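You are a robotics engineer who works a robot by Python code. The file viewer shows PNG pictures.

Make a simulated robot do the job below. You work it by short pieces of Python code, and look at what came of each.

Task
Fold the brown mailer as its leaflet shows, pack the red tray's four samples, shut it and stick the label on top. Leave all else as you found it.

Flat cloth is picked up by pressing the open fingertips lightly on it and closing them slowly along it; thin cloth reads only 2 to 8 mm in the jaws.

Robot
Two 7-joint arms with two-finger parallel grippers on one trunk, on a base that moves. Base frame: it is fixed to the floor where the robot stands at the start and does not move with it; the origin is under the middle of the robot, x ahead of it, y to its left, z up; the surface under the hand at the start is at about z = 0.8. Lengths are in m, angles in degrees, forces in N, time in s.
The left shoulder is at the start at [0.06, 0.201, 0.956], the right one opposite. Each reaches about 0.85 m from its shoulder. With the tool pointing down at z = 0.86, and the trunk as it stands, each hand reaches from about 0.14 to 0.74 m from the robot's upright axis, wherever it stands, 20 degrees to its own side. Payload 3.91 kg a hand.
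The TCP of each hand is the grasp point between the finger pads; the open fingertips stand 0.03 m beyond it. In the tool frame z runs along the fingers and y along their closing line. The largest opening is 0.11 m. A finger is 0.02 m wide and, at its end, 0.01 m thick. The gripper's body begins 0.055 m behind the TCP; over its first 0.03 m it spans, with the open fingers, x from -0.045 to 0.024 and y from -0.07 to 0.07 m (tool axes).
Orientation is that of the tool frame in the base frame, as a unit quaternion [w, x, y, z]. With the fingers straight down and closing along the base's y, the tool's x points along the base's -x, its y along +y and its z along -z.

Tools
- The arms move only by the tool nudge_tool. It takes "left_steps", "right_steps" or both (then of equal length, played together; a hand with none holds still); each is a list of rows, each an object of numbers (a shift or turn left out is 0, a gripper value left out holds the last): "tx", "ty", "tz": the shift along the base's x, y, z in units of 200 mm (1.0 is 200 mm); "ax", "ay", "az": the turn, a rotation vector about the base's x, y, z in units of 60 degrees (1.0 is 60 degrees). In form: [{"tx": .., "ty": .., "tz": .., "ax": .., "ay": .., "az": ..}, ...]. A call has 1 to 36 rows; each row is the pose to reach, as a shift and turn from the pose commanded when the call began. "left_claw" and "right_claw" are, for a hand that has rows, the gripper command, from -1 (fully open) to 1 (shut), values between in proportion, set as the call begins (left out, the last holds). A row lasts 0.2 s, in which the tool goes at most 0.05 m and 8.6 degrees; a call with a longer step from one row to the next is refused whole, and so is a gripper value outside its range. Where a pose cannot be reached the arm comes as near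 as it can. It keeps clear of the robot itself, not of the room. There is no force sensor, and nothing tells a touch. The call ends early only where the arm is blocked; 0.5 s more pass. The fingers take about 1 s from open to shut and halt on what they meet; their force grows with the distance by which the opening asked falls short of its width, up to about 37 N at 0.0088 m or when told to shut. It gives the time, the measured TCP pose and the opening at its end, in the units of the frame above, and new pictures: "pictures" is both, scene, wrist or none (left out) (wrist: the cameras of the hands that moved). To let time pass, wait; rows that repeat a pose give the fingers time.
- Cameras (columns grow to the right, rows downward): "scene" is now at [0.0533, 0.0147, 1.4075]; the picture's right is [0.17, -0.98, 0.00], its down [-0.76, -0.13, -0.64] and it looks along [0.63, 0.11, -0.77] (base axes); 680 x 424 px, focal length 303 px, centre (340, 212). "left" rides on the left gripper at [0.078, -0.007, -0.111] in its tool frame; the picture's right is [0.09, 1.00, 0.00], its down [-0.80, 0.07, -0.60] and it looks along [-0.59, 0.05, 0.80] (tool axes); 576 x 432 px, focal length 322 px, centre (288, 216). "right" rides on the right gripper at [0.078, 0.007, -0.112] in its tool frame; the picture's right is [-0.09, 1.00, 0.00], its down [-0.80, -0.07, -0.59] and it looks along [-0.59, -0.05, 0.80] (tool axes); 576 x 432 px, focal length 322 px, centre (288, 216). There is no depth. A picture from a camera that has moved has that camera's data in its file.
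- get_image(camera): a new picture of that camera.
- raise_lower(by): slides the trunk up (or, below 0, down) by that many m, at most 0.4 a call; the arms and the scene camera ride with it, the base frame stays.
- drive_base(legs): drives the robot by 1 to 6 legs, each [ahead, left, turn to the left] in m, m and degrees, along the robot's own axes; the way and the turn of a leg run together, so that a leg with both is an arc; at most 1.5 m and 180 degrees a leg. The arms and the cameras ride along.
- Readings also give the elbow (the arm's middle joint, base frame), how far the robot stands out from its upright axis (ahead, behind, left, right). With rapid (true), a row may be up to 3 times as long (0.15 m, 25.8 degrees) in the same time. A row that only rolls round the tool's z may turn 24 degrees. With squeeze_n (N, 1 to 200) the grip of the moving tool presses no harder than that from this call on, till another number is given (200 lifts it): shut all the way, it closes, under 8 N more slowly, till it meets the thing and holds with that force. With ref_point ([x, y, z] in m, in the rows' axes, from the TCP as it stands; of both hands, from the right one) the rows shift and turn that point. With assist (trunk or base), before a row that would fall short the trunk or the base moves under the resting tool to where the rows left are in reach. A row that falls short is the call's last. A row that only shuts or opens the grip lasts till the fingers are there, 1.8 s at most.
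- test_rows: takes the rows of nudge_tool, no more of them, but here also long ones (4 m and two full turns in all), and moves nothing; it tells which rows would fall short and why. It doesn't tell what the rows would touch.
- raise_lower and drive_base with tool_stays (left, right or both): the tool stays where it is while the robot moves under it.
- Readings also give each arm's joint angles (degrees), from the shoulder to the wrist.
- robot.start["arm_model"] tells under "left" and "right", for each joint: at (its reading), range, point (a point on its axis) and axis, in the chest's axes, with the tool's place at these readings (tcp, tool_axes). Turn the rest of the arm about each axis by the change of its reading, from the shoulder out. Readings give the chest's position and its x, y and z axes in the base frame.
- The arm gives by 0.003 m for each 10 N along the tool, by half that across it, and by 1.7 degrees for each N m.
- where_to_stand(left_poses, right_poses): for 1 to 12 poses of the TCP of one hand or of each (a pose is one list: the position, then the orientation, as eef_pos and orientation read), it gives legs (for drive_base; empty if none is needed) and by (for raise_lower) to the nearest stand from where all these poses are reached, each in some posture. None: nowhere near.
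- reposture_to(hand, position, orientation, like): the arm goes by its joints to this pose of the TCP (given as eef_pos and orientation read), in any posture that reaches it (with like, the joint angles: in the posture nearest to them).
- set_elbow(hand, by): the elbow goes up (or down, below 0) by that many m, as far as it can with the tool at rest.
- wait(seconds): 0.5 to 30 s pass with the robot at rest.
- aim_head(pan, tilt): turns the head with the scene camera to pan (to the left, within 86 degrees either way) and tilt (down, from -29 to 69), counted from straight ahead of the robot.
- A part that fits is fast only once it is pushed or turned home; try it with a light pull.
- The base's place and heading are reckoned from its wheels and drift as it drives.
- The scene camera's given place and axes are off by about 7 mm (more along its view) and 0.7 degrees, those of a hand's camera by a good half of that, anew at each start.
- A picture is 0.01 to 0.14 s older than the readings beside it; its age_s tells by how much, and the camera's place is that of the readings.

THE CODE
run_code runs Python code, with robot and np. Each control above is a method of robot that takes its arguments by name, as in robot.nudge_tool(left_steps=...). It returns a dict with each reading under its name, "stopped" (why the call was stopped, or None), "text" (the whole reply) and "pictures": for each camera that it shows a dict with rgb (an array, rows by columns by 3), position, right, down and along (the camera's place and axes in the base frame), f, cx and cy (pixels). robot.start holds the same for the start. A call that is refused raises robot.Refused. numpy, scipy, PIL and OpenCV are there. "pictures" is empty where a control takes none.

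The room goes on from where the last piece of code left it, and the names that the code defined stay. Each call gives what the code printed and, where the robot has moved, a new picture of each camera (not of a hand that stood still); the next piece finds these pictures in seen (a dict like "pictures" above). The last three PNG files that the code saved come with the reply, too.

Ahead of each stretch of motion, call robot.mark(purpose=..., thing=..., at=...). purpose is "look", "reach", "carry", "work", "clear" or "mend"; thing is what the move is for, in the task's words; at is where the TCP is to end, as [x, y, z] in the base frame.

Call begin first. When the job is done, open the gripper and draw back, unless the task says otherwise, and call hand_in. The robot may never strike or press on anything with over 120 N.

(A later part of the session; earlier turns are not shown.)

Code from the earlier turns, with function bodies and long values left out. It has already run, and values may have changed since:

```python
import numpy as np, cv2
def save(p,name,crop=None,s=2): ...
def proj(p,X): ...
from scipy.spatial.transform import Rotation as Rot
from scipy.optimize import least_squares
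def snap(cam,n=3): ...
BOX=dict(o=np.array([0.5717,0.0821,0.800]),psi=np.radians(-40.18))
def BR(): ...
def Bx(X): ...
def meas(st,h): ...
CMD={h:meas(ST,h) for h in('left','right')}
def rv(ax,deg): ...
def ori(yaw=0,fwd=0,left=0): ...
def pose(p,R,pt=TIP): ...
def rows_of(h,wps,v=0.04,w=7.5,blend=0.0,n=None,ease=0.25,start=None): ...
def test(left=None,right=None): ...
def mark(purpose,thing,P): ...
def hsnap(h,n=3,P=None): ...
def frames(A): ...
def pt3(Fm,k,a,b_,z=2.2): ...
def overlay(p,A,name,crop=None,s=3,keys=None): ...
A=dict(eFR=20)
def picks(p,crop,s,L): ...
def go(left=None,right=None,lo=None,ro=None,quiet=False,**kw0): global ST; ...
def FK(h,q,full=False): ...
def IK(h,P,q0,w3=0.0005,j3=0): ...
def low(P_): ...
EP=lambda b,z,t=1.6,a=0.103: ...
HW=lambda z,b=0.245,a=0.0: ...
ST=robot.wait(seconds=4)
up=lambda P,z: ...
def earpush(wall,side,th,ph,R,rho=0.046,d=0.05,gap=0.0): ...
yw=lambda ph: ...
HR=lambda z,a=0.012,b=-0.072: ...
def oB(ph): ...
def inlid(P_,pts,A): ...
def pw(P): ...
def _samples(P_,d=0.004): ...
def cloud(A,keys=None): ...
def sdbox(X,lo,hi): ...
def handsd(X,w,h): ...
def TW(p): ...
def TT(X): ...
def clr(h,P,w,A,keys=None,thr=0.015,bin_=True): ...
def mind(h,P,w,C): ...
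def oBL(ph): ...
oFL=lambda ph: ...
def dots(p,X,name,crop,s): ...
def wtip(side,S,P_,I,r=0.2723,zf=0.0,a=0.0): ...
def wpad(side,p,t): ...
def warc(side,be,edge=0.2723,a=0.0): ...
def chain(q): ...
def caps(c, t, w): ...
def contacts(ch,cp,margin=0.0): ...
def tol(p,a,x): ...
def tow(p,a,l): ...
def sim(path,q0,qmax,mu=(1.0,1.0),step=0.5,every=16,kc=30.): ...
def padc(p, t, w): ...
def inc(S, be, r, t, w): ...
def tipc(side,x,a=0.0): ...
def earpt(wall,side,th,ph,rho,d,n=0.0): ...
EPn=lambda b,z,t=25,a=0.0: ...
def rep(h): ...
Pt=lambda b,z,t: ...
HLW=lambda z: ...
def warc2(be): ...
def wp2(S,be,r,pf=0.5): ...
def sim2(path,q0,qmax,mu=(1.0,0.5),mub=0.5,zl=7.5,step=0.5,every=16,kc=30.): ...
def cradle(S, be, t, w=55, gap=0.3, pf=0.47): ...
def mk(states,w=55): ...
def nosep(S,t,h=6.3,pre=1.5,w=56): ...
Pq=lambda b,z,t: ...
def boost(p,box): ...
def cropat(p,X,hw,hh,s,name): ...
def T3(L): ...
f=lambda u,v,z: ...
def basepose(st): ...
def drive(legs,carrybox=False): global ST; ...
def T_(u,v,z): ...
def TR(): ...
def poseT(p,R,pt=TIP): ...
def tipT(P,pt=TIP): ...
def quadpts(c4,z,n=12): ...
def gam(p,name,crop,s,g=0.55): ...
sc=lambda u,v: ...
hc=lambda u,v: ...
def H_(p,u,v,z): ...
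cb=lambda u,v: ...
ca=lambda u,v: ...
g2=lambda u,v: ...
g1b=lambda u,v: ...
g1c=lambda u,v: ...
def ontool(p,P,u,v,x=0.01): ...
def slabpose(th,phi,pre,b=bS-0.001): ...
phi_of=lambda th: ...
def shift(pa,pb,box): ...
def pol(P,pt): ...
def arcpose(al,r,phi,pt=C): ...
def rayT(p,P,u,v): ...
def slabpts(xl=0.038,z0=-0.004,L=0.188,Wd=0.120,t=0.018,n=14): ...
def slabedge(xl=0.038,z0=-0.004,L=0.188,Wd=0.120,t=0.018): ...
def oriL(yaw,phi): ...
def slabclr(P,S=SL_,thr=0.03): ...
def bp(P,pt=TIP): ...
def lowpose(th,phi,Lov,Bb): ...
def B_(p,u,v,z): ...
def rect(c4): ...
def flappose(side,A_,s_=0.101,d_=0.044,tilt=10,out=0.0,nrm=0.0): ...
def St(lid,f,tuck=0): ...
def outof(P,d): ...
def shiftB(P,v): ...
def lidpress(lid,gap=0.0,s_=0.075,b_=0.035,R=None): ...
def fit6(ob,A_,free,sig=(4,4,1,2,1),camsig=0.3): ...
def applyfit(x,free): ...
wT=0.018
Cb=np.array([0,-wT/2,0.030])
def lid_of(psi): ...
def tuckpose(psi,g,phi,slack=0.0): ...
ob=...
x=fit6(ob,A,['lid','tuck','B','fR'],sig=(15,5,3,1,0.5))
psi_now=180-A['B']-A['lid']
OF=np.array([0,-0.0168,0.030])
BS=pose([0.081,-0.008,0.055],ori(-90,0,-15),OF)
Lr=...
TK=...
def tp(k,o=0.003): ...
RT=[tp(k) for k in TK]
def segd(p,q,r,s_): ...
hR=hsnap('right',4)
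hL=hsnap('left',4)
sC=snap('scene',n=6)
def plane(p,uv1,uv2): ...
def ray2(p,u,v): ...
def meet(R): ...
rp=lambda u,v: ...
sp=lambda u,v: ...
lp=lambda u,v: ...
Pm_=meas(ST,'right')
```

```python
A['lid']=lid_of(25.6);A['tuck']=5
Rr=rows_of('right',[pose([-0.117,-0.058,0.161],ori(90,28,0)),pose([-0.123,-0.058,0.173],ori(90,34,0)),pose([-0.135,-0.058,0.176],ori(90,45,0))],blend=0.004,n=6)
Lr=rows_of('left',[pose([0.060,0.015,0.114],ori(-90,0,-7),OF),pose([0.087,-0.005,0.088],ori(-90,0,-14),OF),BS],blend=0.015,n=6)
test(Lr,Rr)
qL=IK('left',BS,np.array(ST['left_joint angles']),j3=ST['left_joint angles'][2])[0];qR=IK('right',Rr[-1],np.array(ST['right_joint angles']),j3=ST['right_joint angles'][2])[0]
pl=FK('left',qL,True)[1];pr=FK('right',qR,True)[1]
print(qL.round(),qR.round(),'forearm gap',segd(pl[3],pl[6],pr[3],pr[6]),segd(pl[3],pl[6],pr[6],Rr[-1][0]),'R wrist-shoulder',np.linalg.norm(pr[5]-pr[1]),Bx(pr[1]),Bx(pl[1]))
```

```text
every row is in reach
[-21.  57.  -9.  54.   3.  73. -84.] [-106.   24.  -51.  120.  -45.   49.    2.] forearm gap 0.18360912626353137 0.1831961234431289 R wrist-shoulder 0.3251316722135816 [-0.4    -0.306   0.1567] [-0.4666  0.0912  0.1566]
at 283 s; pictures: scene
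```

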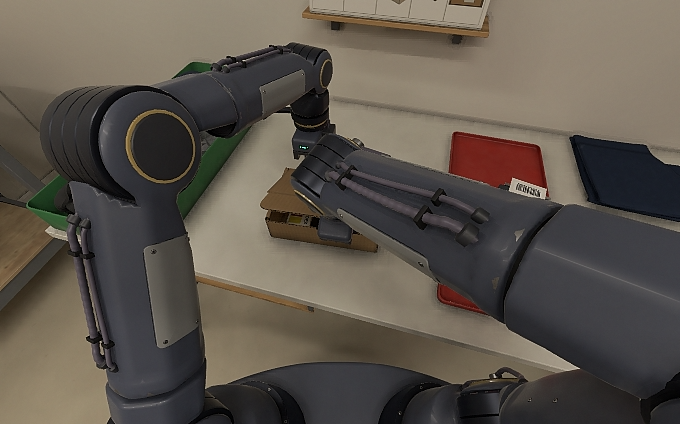

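```python
bT=-0.046
BS=pose([0.082,-0.020,0.055],ori(-90,0,-15),OF)
Rr=rows_of('right',[pose([-0.117,-0.058,0.161],ori(90,28,0)),pose([-0.123,-0.056,0.173],ori(90,34,0)),pose([-0.135,bT,0.176],ori(90,45,0))],blend=0.004,n=6)
Lr=rows_of('left',[pose([0.060,0.005,0.114],ori(-90,0,-7),OF),pose([0.088,-0.017,0.088],ori(-90,0,-14),OF),BS],blend=0.015,n=6)
mark('mend',"mailer's lid tuck: brace the box and aim at the edge",Rr[-1])
go(Lr,Rr)
hR=hsnap('right',4);hL=hsnap('left',4);sC=snap('scene',n=6)
overlay(hR,A,'r.png',(60,0,400,280),3.5,keys=['lid','tuck','F'])
overlay(hL,A,'l.png',(0,0,576,280),2.3,keys=['lid','tuck','B'])
overlay(sC,A,'d.png',(245,130,400,265),6,keys=['lid','tuck','F'])
```

```text
t 284.2 rows 6
left tip [ 97.2 -21.4  55.9] err mm [-1.6 -1.4  0.9] rot err [ 0.   0.  -0.1] open 0.0143 j [-18.9, 57.4, -1.7, 53.8, -3.1, 72.8, -80.2] elbow [-197.  111.  358.]
right tip [-136.3  -44.9  176.5] err mm [-1.3  1.1  0.5] rot err [-0.   0.3  0.3] open 0.0182 j [-112.4, 30.9, -60.2, 118.3, -35.9, 44.8, -5.6] elbow [-471. -265.  485.]
at 284 s; pictures: scene, right, left, r.png, l.png, d.png
```

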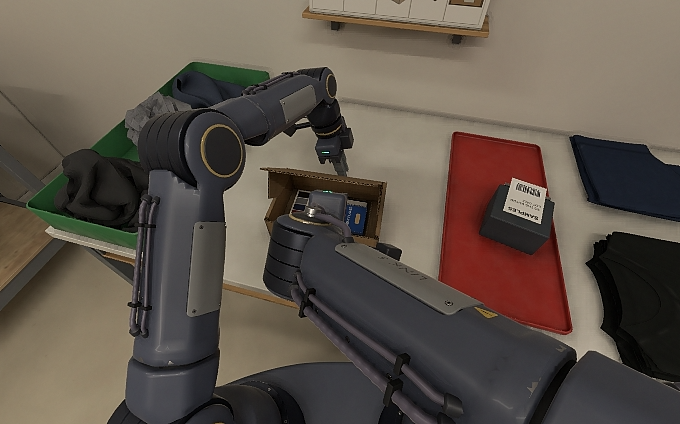

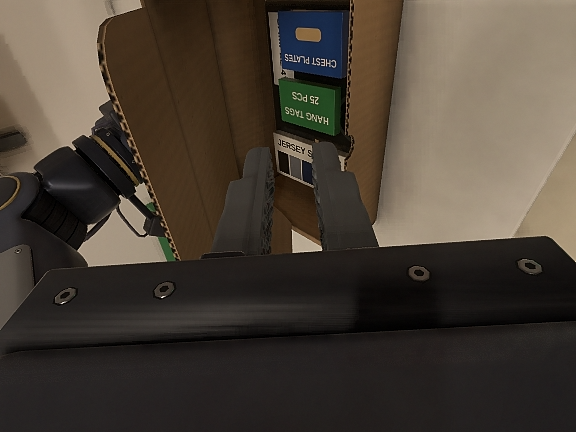

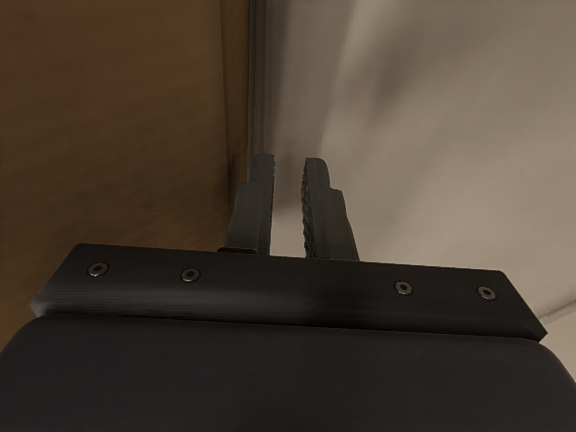

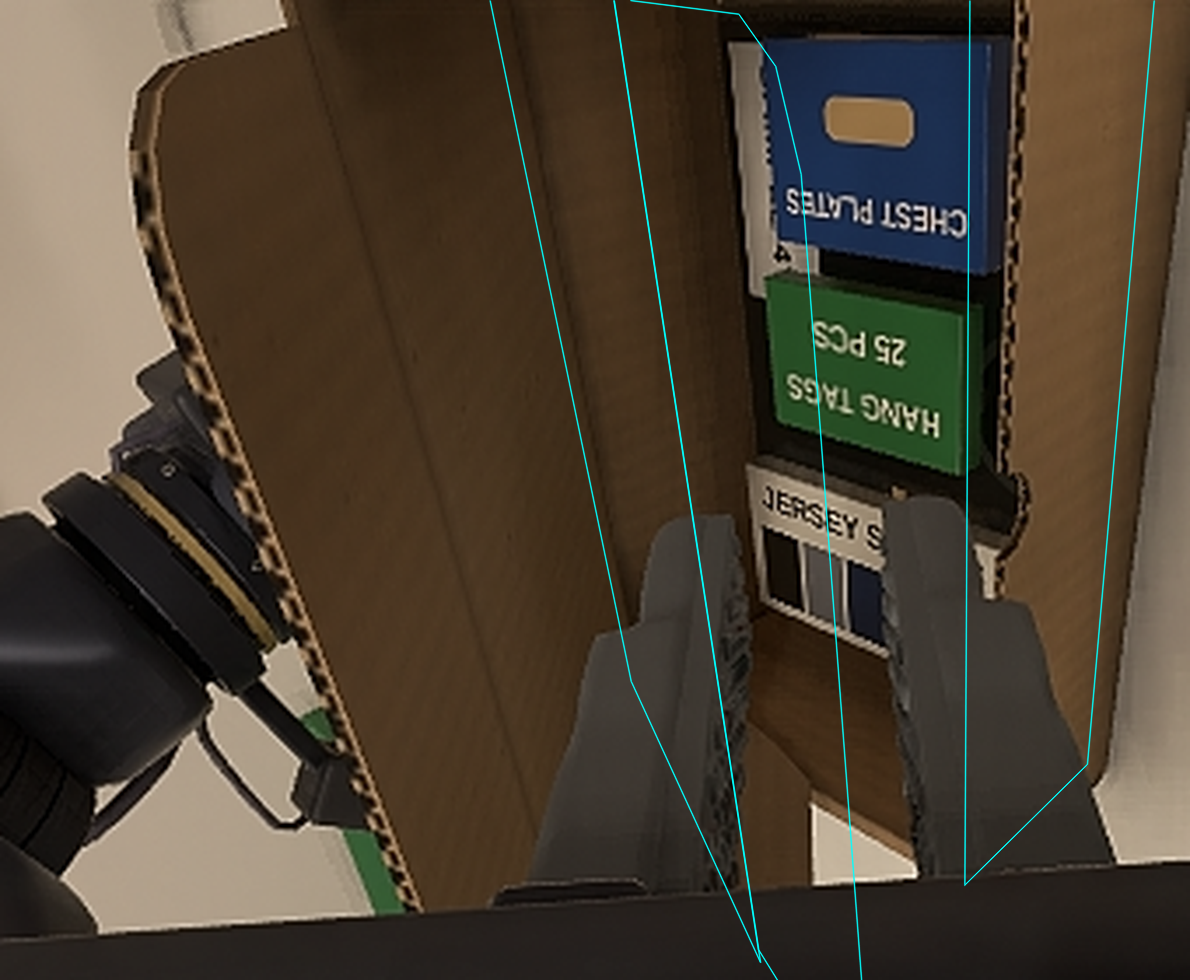

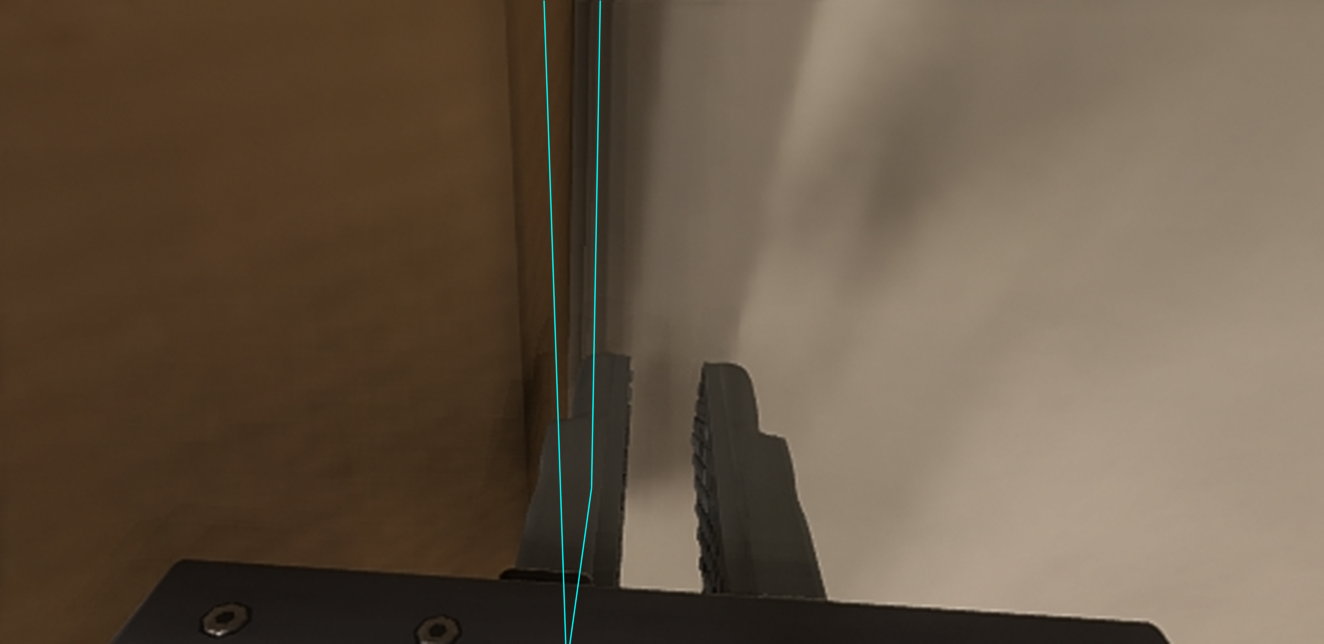

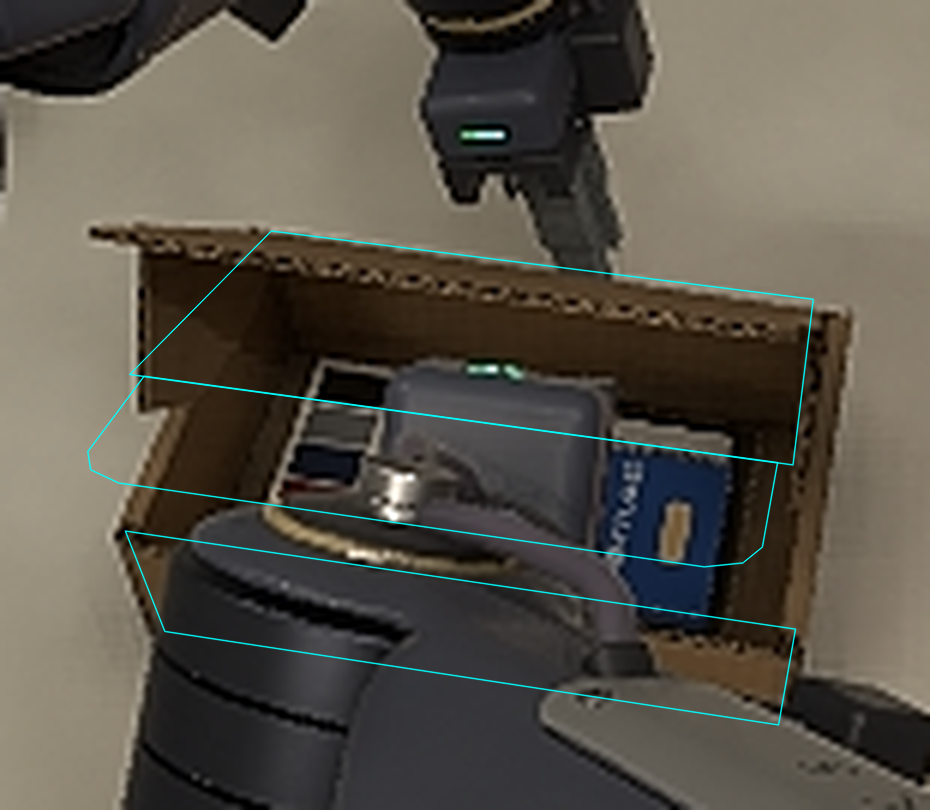

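```python
hR0=hR
hR=hsnap('right',4);hL=hsnap('left',4);sC=snap('scene',n=6)
print('edge drift px',shift(hR0,hR,(90,10,130,90)))
gam(hR,'r.png',(60,0,400,280),3.5,0.7); gam(hL,'l.png',(150,0,400,280),3.5,0.6); save(sC,'d.png',(245,150,400,265),7)
rp=lambda u,v:ray2(hR,60+u/3.5,v/3.5); sp=lambda u,v:ray2(sC,245+u/6,130+v/6)
print('edge',meet([rp(205,395),sp(400,275)]),meet([rp(300,620),sp(400,275)]))
print('F top',meet([rp(1015,200),sp(700,640)]))
```

```text
edge drift px [ 0.0044 -0.0212]
edge (array([-84.7, 226.1]), array([0., 0.])) (array([-84.1, 225.4]), array([0., 0.]))
F top (array([-82.2,  57.3]), array([0., 0.]))
at 284 s; pictures: r.png, l.png, d.png
```

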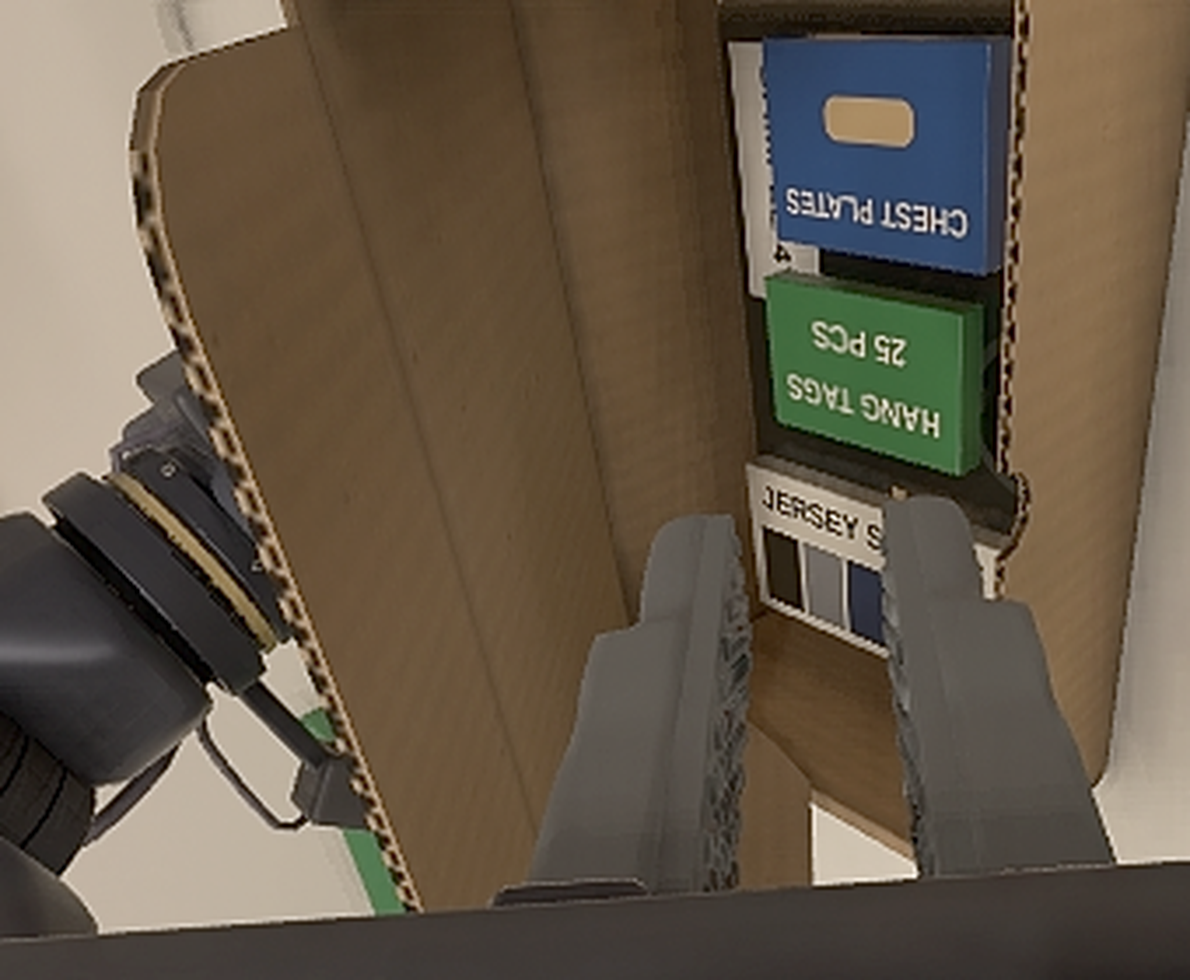

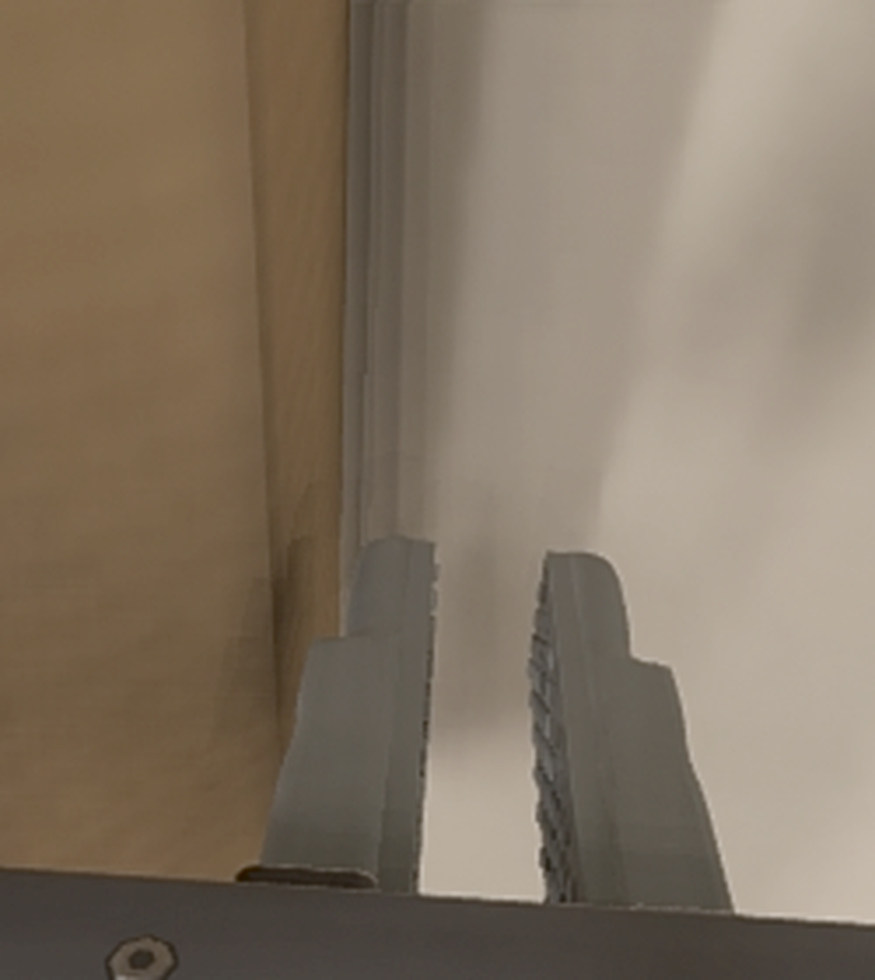

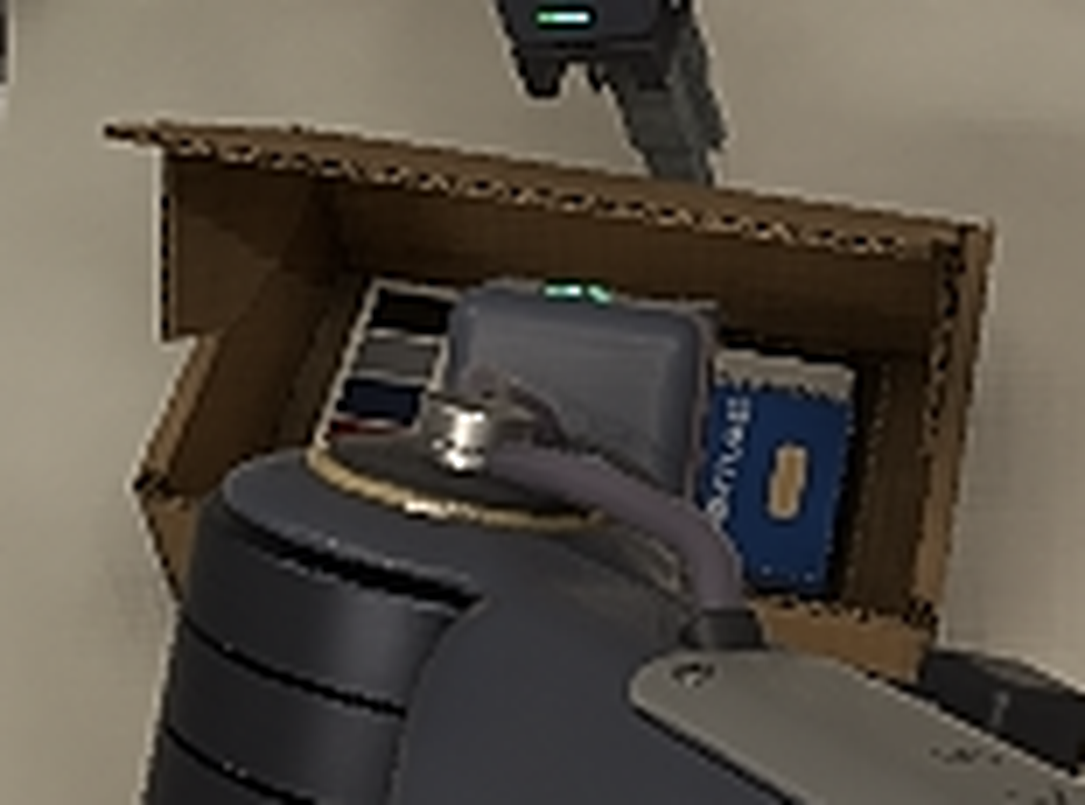

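```python
def fitL(ob,li,A_,free,sig=(10,4,3,0.5,0.3),camsig=0.3,asig=6):
    o0,psi0=BOX['o'].copy(),BOX['psi'];R0_=BR()
    cams=[];[cams.append(o[0]) for o in ob+li if not any(o[0] is c for c in cams)]
    ci=lambda p:[p is c for c in cams].index(True)
    def f(x):
        A2=dict(A_);A2.update(zip(free,x[5:5+len(free)]));Fm=frames(A2);cx=x[5+len(free):].reshape(-1,2)*5.5
        o=o0+R0_@np.array([x[0],x[1],x[3]])/1000;Rm=Rot.from_rotvec([0,0,psi0+np.radians(x[2])]).as_matrix()@rv('b',x[4])
        pr=lambda p,k,q:proj(p,o+Rm@pt3(Fm,k,*q)).ravel()+cx[ci(p)]
        out=[pr(p,k,q)-np.array(uv) for p,k,q,uv in ob]
        for p,k,(a_,z_),uv in li:
            u1,u2=pr(p,k,(a_,-60,z_)),pr(p,k,(a_,20,z_));d=(u2-u1)/np.linalg.norm(u2-u1);e=np.array(uv)-u1
            out.append([d[0]*e[1]-d[1]*e[0]])
        return np.r_[np.concatenate(out)/0.7,x[:5]/np.array(sig),(x[5:5+len(free)]-[A_.get(k,0) for k in free])/asig,cx.ravel()/5.5/camsig]
    s=least_squares(f,np.r_[np.zeros(5),[A_.get(k,0) for k in free],np.zeros(2*len(cams))]);x=s.x
    print('a,b,yaw,z,pitch',x[:5].round(2),dict(zip(free,x[5:5+len(free)].round(1).tolist())),'cam deg',x[5+len(free):].round(2),'\nres',(s.fun[:2*len(ob)+len(li)]*0.7).round(1))
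    return x
li=picks(hR,(60,0),3.5,[('tuck',(373,1.1),(205,395)),('tuck',(373,1.1),(300,620)),('tuck',(373,1.1),(400,880)),('tuck',(307,2.2),(345,170)),('tuck',(307,2.2),(530,835)),('lid',(151,2.2),(525,60)),('lid',(151,2.2),(625,600)),('F',(-151,1.1),(1020,50)),('F',(-151,1.1),(1005,430)),('F',(-79,0),(1185,140)),('F',(-79,0),(1125,600))])
li+=picks(hL,(150,0),3.5,[('lid',(151,0),(245,10)),('lid',(151,0),(278,740)),('B',(79,0),(348,10)),('B',(79,0),(341,620))])
li+=picks(sC,(245,150),7,[('tuck',(373,1.1),(190,148)),('tuck',(373,1.1),(880,240))])
ob=picks(hR,(60,0),3.5,[('tuck',(307,-107,1.1),(288,27))])+picks(sC,(245,150),7,[('F',(-151,121,0),(140,487)),('F',(-151,-121,0),(935,612)),('SR',(80,-195.5,0),(992,226)),('fL',(277,177,0),(163,337))])
A['lid']=lid_of(45);A['tuck']=1
fr=['lid','tuck','B','F'];x=fitL(ob,li,A,fr)
applyfit(x,fr);Fm=frames(A)
print('psi',180-A['B']-A['lid'],'hinge',pt3(Fm,'lid',151,0,1.1)*1000,'edge',pt3(Fm,'tuck',373,0,1.1)*1000,'Ftop inner',pt3(Fm,'F',-151,0,2.2)*1000)
print('left finger',bp(meas(ST,'left'),OF),'right tip',bp(meas(ST,'right')))
```

```text
a,b,yaw,z,pitch [-7.64 -1.78 -1.23 -0.04  0.19] {'lid': 43.9, 'tuck': 2.1, 'B': 91.4, 'F': 86.0} cam deg [ 0.04 -0.1   0.11 -0.2  -0.18 -0.  ] 
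res [ 0.9 -0.3  0.2  0.6 -1.1  1.4  0.7 -1.  -0.   0.1  0.8 -0.7  0.1 -1.3  0.4 -0.4 -0.1 -0.2 -0.6  0.2  0.8  0.3 -0.3 -0.5  0.3 -1.   0.1]
psi 44.70617379288242 hinge [77.2599  0.     73.079 ] edge [-82.2112   0.     227.4771] Ftop inner [-82.8754   0.      73.004 ]
left finger [ 88.4 -17.7  55.9] right tip [-127.7  -45.9  176.5]
at 284 s; pictures: none, as the robot has not moved
```

```python
bT=-0.044
def edgepose(psi,g,phi,pre,yc=0.003):
    M=frames(St(lid_of(psi),90,g))['tuck'];E=M[:3,:3]@np.array([0.373,bT,0.0005])+M[:3,3]
    H=pt3(frames(A),'lid',151,bT*1000,1.1);u=(H-E)/np.linalg.norm(H-E)
    return pose(E+u*pre,ori(90,phi,0),np.array([0,yc,0.0297]))
psi_now=180-A['B']-A['lid']
E0=edgepose(psi_now,A['tuck'],45,-0.007)
BS=pose([0.0785,-0.020,0.055],ori(-90,0,-15),OF)
Rr=rows_of('right',[pose([-0.128,-0.045,0.200],ori(90,45,0)),E0],v=0.025,blend=0.012)
Lr=rows_of('left',[BS],n=3)
print([(bp(P).round().tolist(),clr('right',P,0.018 if i<2 else 0.0,A,thr=0.012)) for i,P in enumerate(Rr)])
mark('mend',"mailer's lid tuck: aim at the edge",E0)
go(Lr,Rr,ro=0.0)
hR=hsnap('right',3);hL=hsnap('left',3)
overlay(hR,A,'r.png',(160,0,420,280),3.5,keys=['tuck'])
gam(hL,'l.png',(200,100,380,260),4,0.6)
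```

```text
[([-127.0, -46.0, 192.0], []), ([-115.0, -45.0, 210.0], []), ([-97.0, -44.0, 225.0], ['fing-tuck 9']), ([-84.0, -44.0, 235.0], ['fing-tuck 7'])]
t 285.5 rows 4
left tip [ 94.5 -20.2  55. ] err mm [-0.8 -0.2  0. ] rot err [ 0.1 -0.   0.1] open 0.0142 j [-19.4, 55.5, -1.5, 57.6, -3.3, 71.1, -80.5] elbow [-199.  111.  368.]
right tip [-84.  -43.3 233.5] err mm [ 0.5  0.7 -1.2] rot err [0.1 0.3 0.3] open 0.0001 j [-106.3, 27.9, -61.0, 107.3, -33.9, 51.4, -16.8] elbow [-438. -281.  490.]
at 285 s; pictures: scene, right, left, r.png, l.png
```

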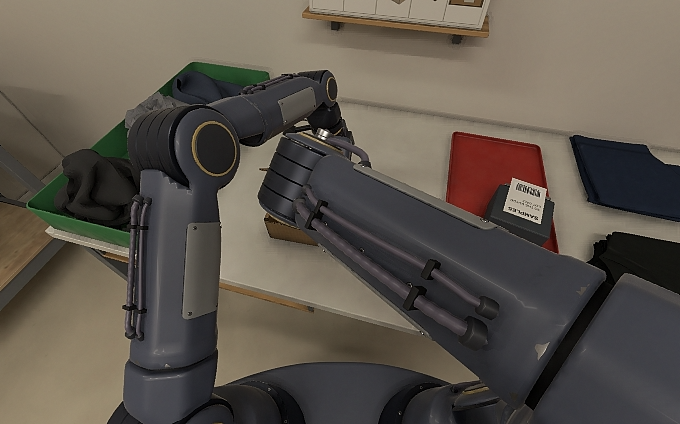

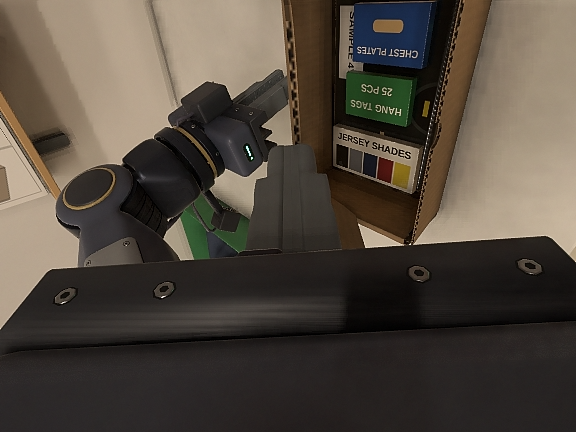

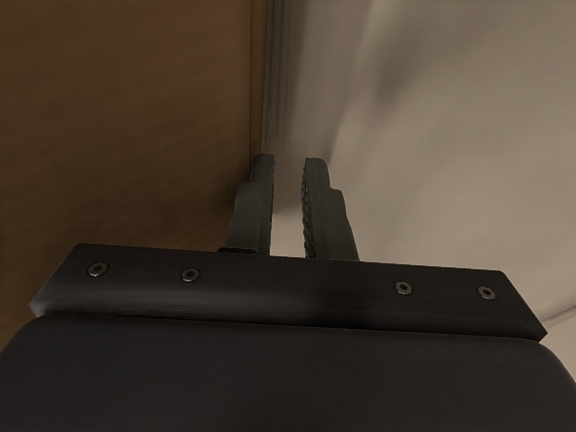

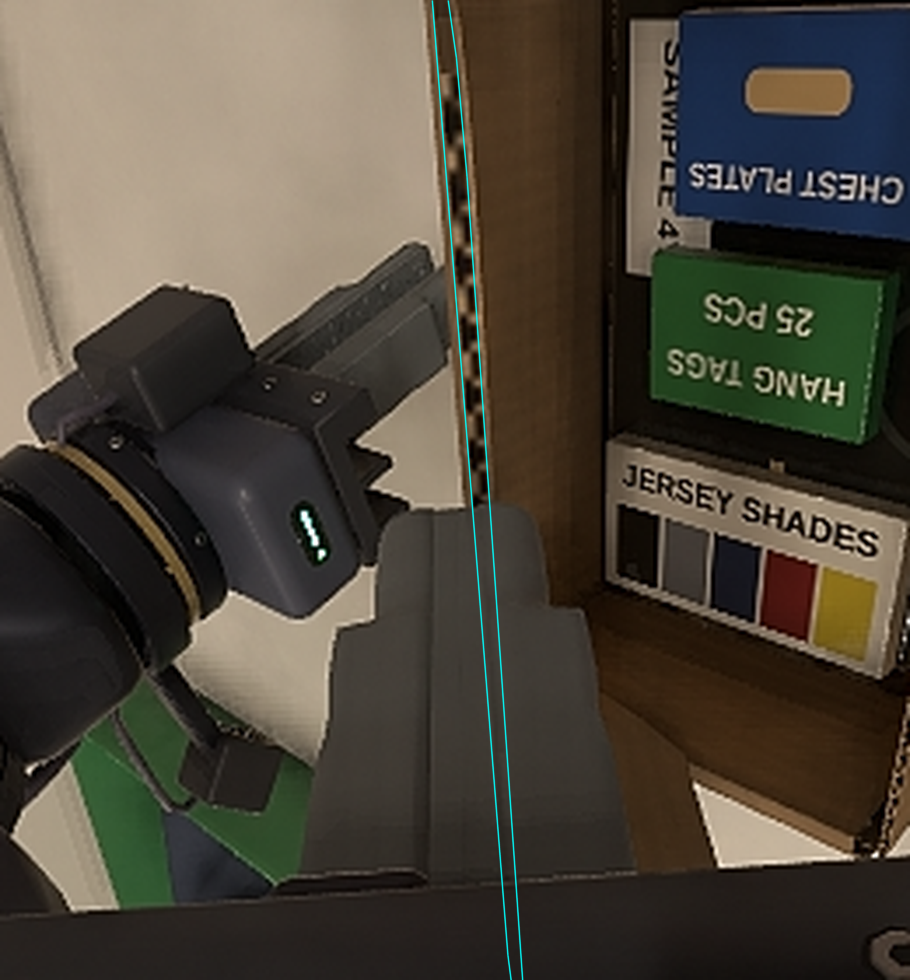

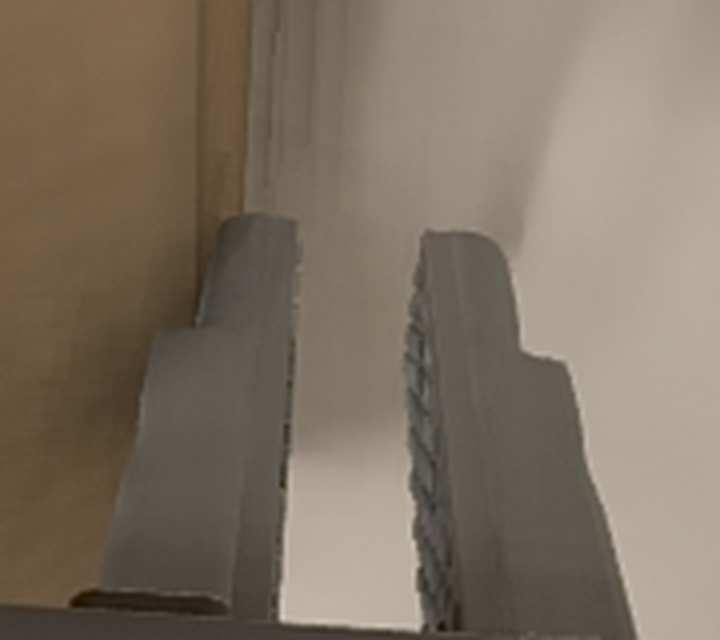

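```python
EK=[(psi_now,2.1,45,0.0005),(44.6,4,45,0.0025),(44.2,9,45,0.0035),(43.4,16,45,0.0035),(42.4,24,45,0.0035),(41,33,45,0.003),(39.5,42,45,0.003),(38,51,45,0.0025),(36.5,59,45,0.002),(35.5,64,45,0.002)]
RE=[edgepose(*k,yc=0.005) for k in EK]
mark('work',"mailer's lid tuck: fold in",RE[-1])
go(None,RE)
A.update(lid=lid_of(EK[-1][0]),tuck=EK[-1][1])
hR=hsnap('right',3);hL=hsnap('left',3);sC=snap('scene',n=3)
overlay(hR,A,'r.png',(60,0,400,280),3.5,keys=['lid','tuck','F'])
overlay(hL,A,'l.png',(0,0,400,280),2.3,keys=['lid','tuck','B'])
```

```text
t 287.9 rows 10
left tip [ 97.3 -19.3  56.1] err mm [2.  0.7 1.1] rot err [ 0.1 -0.4  0.4] open 0.0131 j [-19.4, 55.5, -1.6, 57.4, -3.4, 70.9, -80.5] elbow [-199.  111.  368.]
right tip [-104.2  -41.4  135.5] err mm [-1.8  2.6  0. ] rot err [0.1 0.3 0.2] open 0.0001 j [-105.2, 38.4, -58.0, 119.9, -34.7, 35.3, -3.7] elbow [-459. -225.  475.]
at 288 s; pictures: scene, right, r.png, l.png
```

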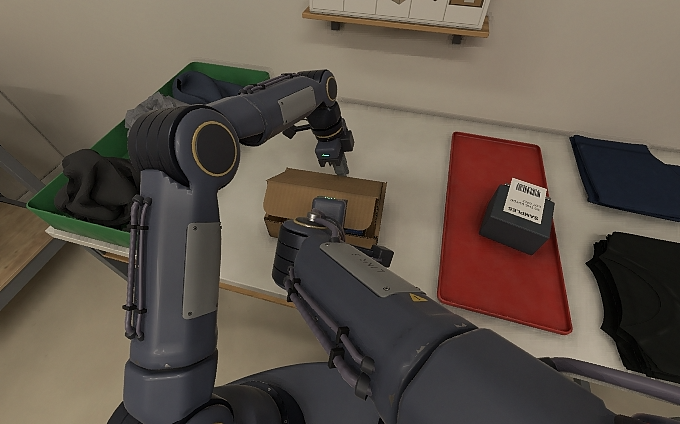

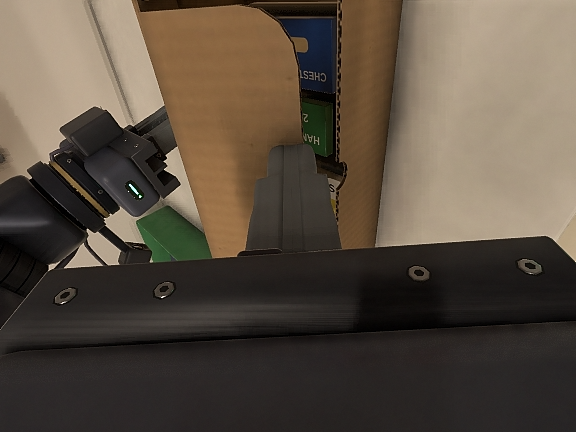

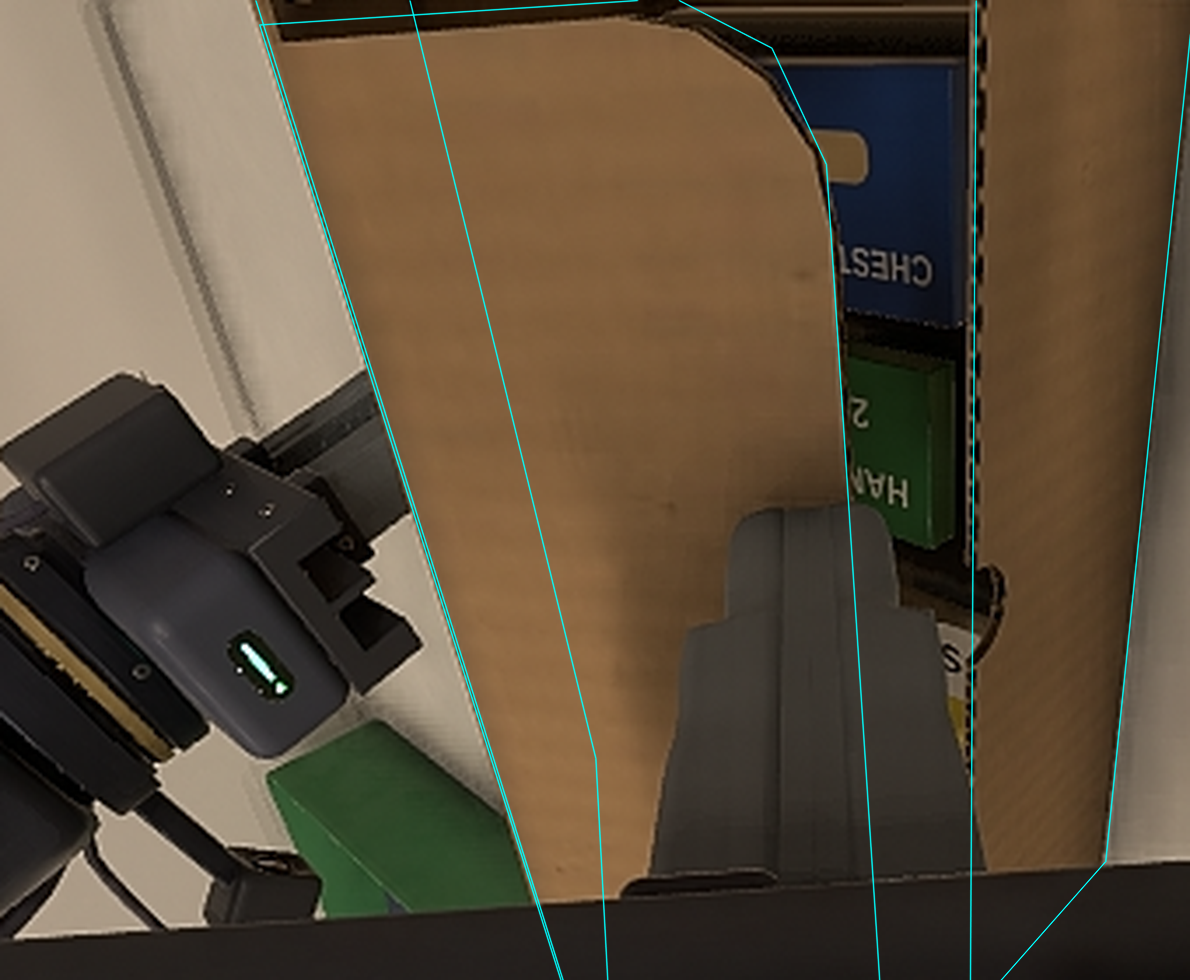

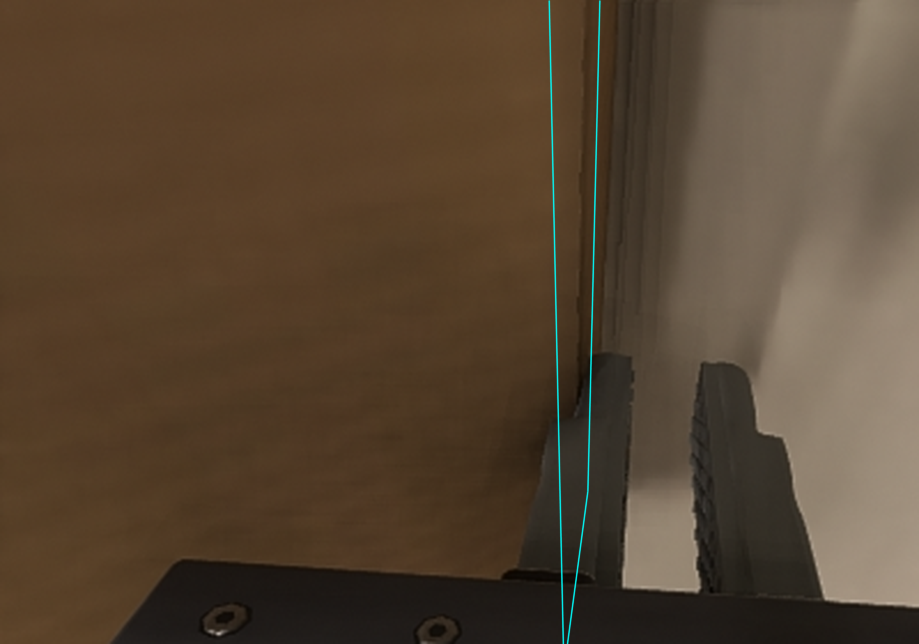

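```python
li=picks(hR,(60,0),3.5,[('tuck',(373,0),(836,270)),('tuck',(373,0),(848,480)),('tuck',(307,0),(283,100)),('tuck',(307,0),(520,860)),('F',(-151,1.1),(982,50)),('F',(-151,1.1),(973,520)),('F',(-79,0),(1182,100)),('F',(-79,0),(1110,820))])
li+=picks(hL,(0,0),2.3,[('lid',(151,0),(584,20)),('lid',(151,0),(579,340)),('B',(79,0),(617,20)),('B',(79,0),(602,340))])
ob=picks(hR,(60,0),3.5,[('tuck',(307,-107,0),(280,41))])
fr=['lid','tuck','B','F'];x=fitL(ob,li,A,fr)
applyfit(x,fr);Fm=frames(A)
psi_now=180-A['B']-A['lid']
print('psi',psi_now,'hinge',pt3(Fm,'lid',151,0,1.1)*1000,'edge',pt3(Fm,'tuck',373,-44,0)*1000,'Ftop inner',pt3(Fm,'F',-151,0,2.2)*1000)
print('finger pt meas',bp(meas(ST,'right'),np.array([0,0.0045,0.0297])),'cmd',bp(CMD['right'],np.array([0,0.0045,0.0297])))
```

```text
a,b,yaw,z,pitch [ 1.57  1.45 -0.23 -0.02  0.01] {'lid': 55.1, 'tuck': 61.2, 'B': 90.7, 'F': 84.7} cam deg [-0.21  0.16 -0.07 -0.  ] 
res [-2.3  0.7 -0.   0.1  1.7  1.  -0.4  0.5  0.7 -1.   0.  -0.1  0.  -0.1]
psi 34.2084794029226 hinge [78.1064  0.     73.0945] edge [-110.2034  -44.      131.7999] Ftop inner [-84.5143   0.      72.897 ]
finger pt meas [-109.   -43.3  132.5] cmd [-107.2  -45.9  132.4]
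at 288 s; pictures: none, as the robot has not moved
```

```python
wT=0.014; bT=-0.0445
Qb=np.array([0,-wT/2-0.0048,0.025]); yc=wT/2+0.0045
def facepose(psi,g,phi,o=0.0025):
    M=frames(St(lid_of(psi),90,g))['tuck']; gm=90-phi-(psi-g)
    if gm<=90: P=pose(M[:3,:3]@np.array([0.373,bT,0.0])+M[:3,3],ori(90,phi,0),np.array([0,yc,0.0297]))
    else:
        q=np.array([0.373-0.0045-wT-0.0048-0.005*np.radians(gm-90),bT,-0.0047-0.0008*np.sin(2*np.radians(gm-90))])
        P=pose(M[:3,:3]@q+M[:3,3],ori(90,phi,0),Qb)
    return shiftB(P,[o,0,0])
TK=[(34.0,62.5,45),(33.6,65,45),(33,70,45),(32.2,77,45),(31.2,84,41),(30.2,90,36),(29.2,96,30),(28.2,101,24),(27.4,104,19)]
RT=[facepose(*k) for k in TK]
EN=[(25.5,104,17),(23,104,16),(20.5,103,15),(18,102,15)]
RN=[facepose(*k) for k in EN]
test(None,RT+RN)
for k,P in zip(TK+EN,RT+RN): print(k,bp(P).round(),clr('right',P,wT,St(lid_of(k[0]),89,k[1]),thr=0.012))
mark('work',"mailer's lid tuck: fold in",RT[-1])
go(None,RT,ro=wT)
A.update(lid=lid_of(TK[-1][0]),tuck=TK[-1][1])
hR=hsnap('right',3);hL=hsnap('left',3);sC=snap('scene',n=3)
overlay(hR,A,'r.png',(100,0,440,280),3.5,keys=['lid','tuck','F'])
overlay(sC,A,'d.png',(245,140,400,265),6,keys=['lid','tuck','F'])
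```

```text
every row is in reach
(34.0, 62.5, 45) [-99. -44. 138.] ['fing-tuck -1']
(33.6, 65, 45) [-98. -44. 134.] ['fing-tuck -1']
(33, 70, 45) [-95. -44. 127.] ['fing-tuck -1']
(32.2, 77, 45) [-91. -44. 118.] ['fing-tuck -1']
(31.2, 84, 41) [-88. -44. 113.] ['fing-tuck -1']
(30.2, 90, 36) [-87. -44. 109.] ['fing-tuck -1']
(29.2, 96, 30) [-85. -44. 105.] ['fing-tuck -1']
(28.2, 101, 24) [-83. -44. 103.] ['fing-tuck -1']
(27.4, 104, 19) [-82. -44. 101.] ['fing-tuck -1']
(25.5, 104, 17) [-84. -44.  97.] ['fing-tuck -1']
(23, 104, 16) [-85. -44.  90.] ['fing-tuck -1']
(20.5, 103, 15) [-87. -44.  84.] ['fing-lid 11', 'fing-tuck -1']
(18, 102, 15) [-88. -44.  78.] ['fing-F 8', 'fing-lid 10', 'fing-tuck -1']
t 290.1 rows 9
left tip [ 94.7 -21.2  56.7] err mm [ 0.9 -0.1  1.7] rot err [ 0.2 -0.2  0.2] open 0.0137 j [-19.4, 55.5, -1.5, 57.5, -3.3, 71.1, -80.5] elbow [-201.  109.  368.]
right tip [-85.2 -42.3 103.4] err mm [-2.7  2.2  2.2] rot err [-0.2  0.4  0.4] open 0.0134 j [-72.0, 32.3, -35.8, 106.3, -15.4, 48.0, -31.7] elbow [-342. -244.  483.]
at 290 s; pictures: scene, right, r.png, d.png
```

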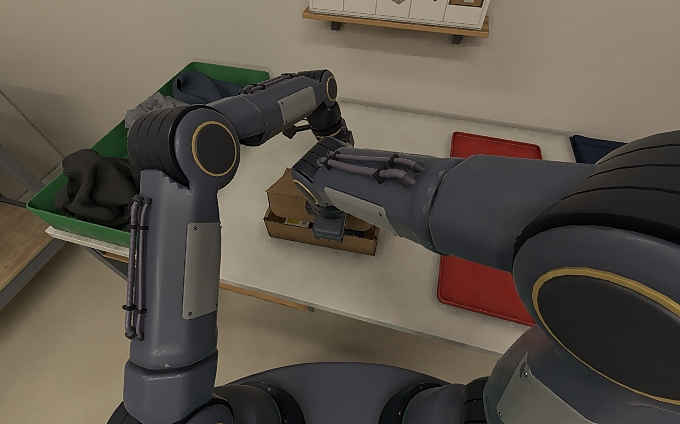

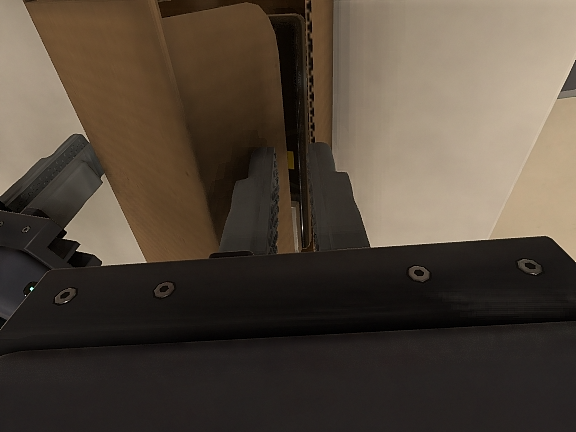

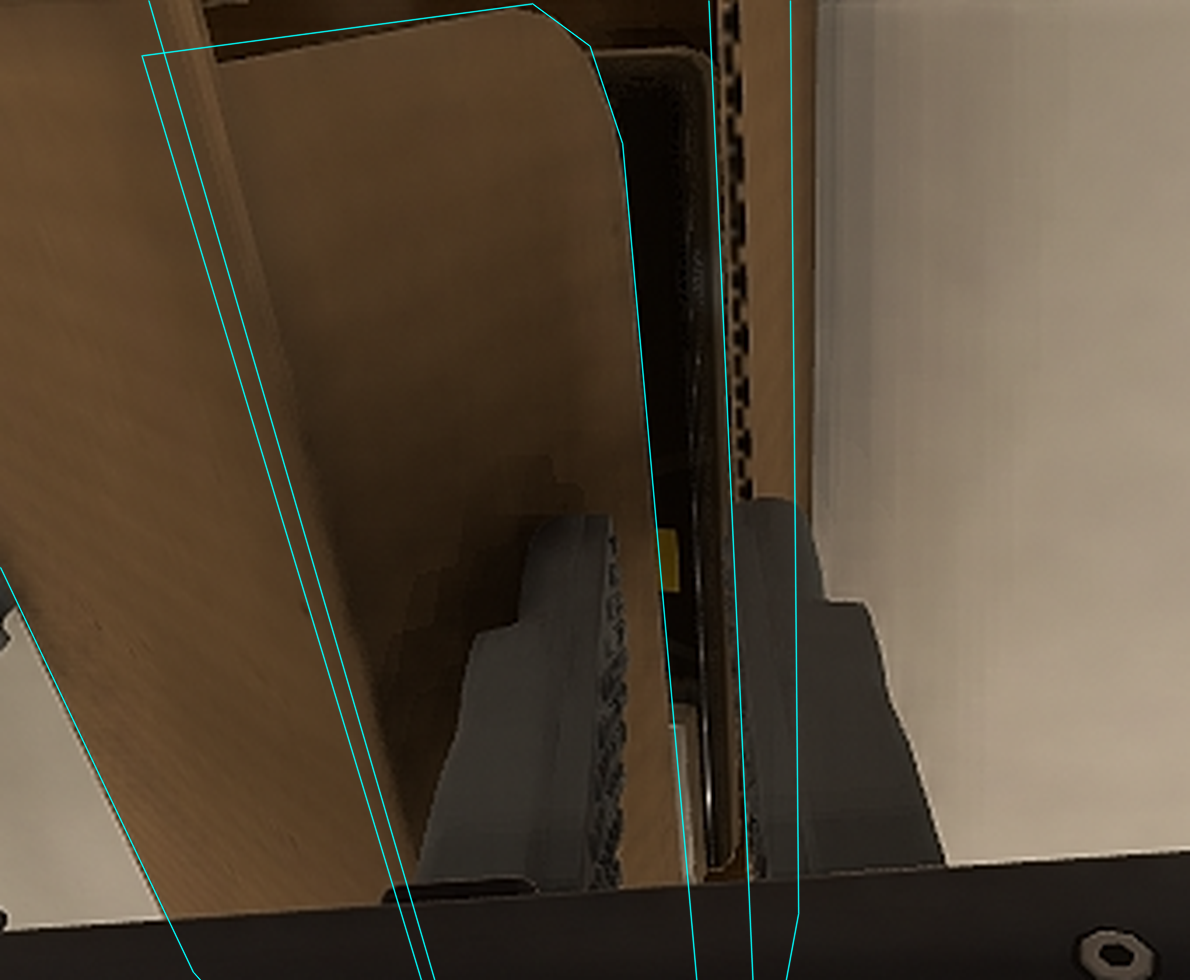

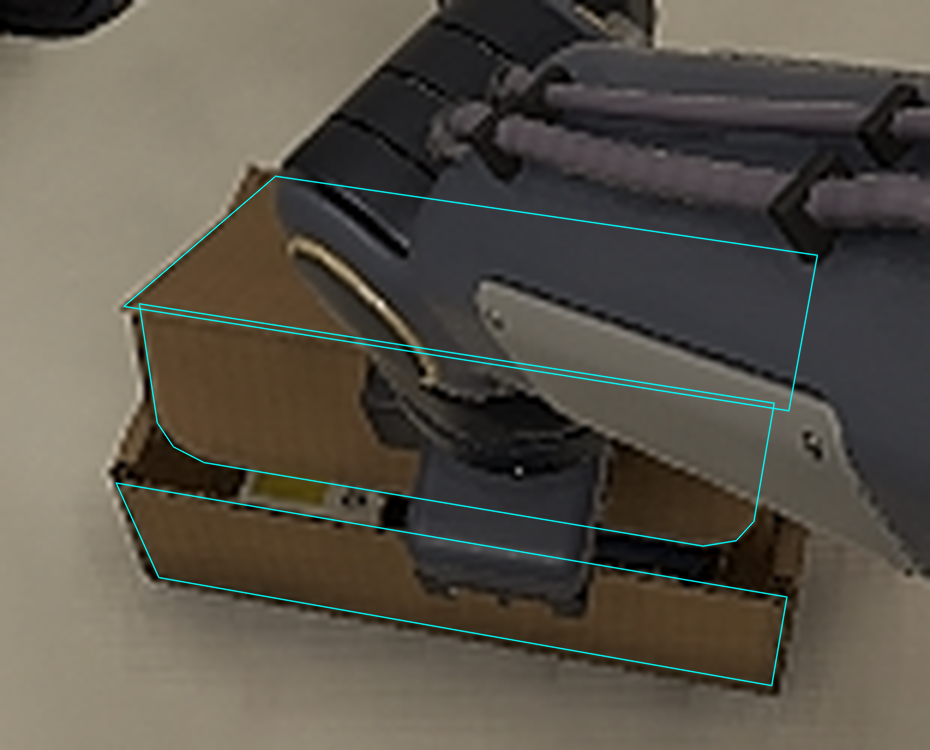

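```python
EN=[(25.5,103,17),(23,102,16),(20.5,100.5,15),(18.3,99,15)]
RN=[facepose(*k,o=0.002) for k in EN]
mark('work',"mailer's lid: lead the tuck inside the front wall",RN[-1])
go(None,RN)
A.update(lid=lid_of(17.5),tuck=99)
hR=hsnap('right',3);hL=hsnap('left',3);sC=snap('scene',n=3)
overlay(hR,A,'r.png',(100,0,440,280),3.5,keys=['lid','tuck','F'])
overlay(sC,A,'d.png',(245,140,400,265),6,keys=['lid','F'])
```

```text
t 291.3 rows 4
left tip [ 94.7 -21.2  56.7] err mm [ 0.8 -0.1  1.7] rot err [ 0.2 -0.2  0.2] open 0.0137 j [-19.4, 55.5, -1.5, 57.5, -3.3, 71.1, -80.5] elbow [-201.  109.  368.]
right tip [-92.7 -44.   78.1] err mm [-2.3  0.5 -0.7] rot err [0.1 0.3 0.3] open 0.0135 j [-68.2, 34.0, -33.2, 107.1, -12.2, 46.7, -33.9] elbow [-330. -236.  483.]
at 291 s; pictures: scene, right, r.png, d.png
```

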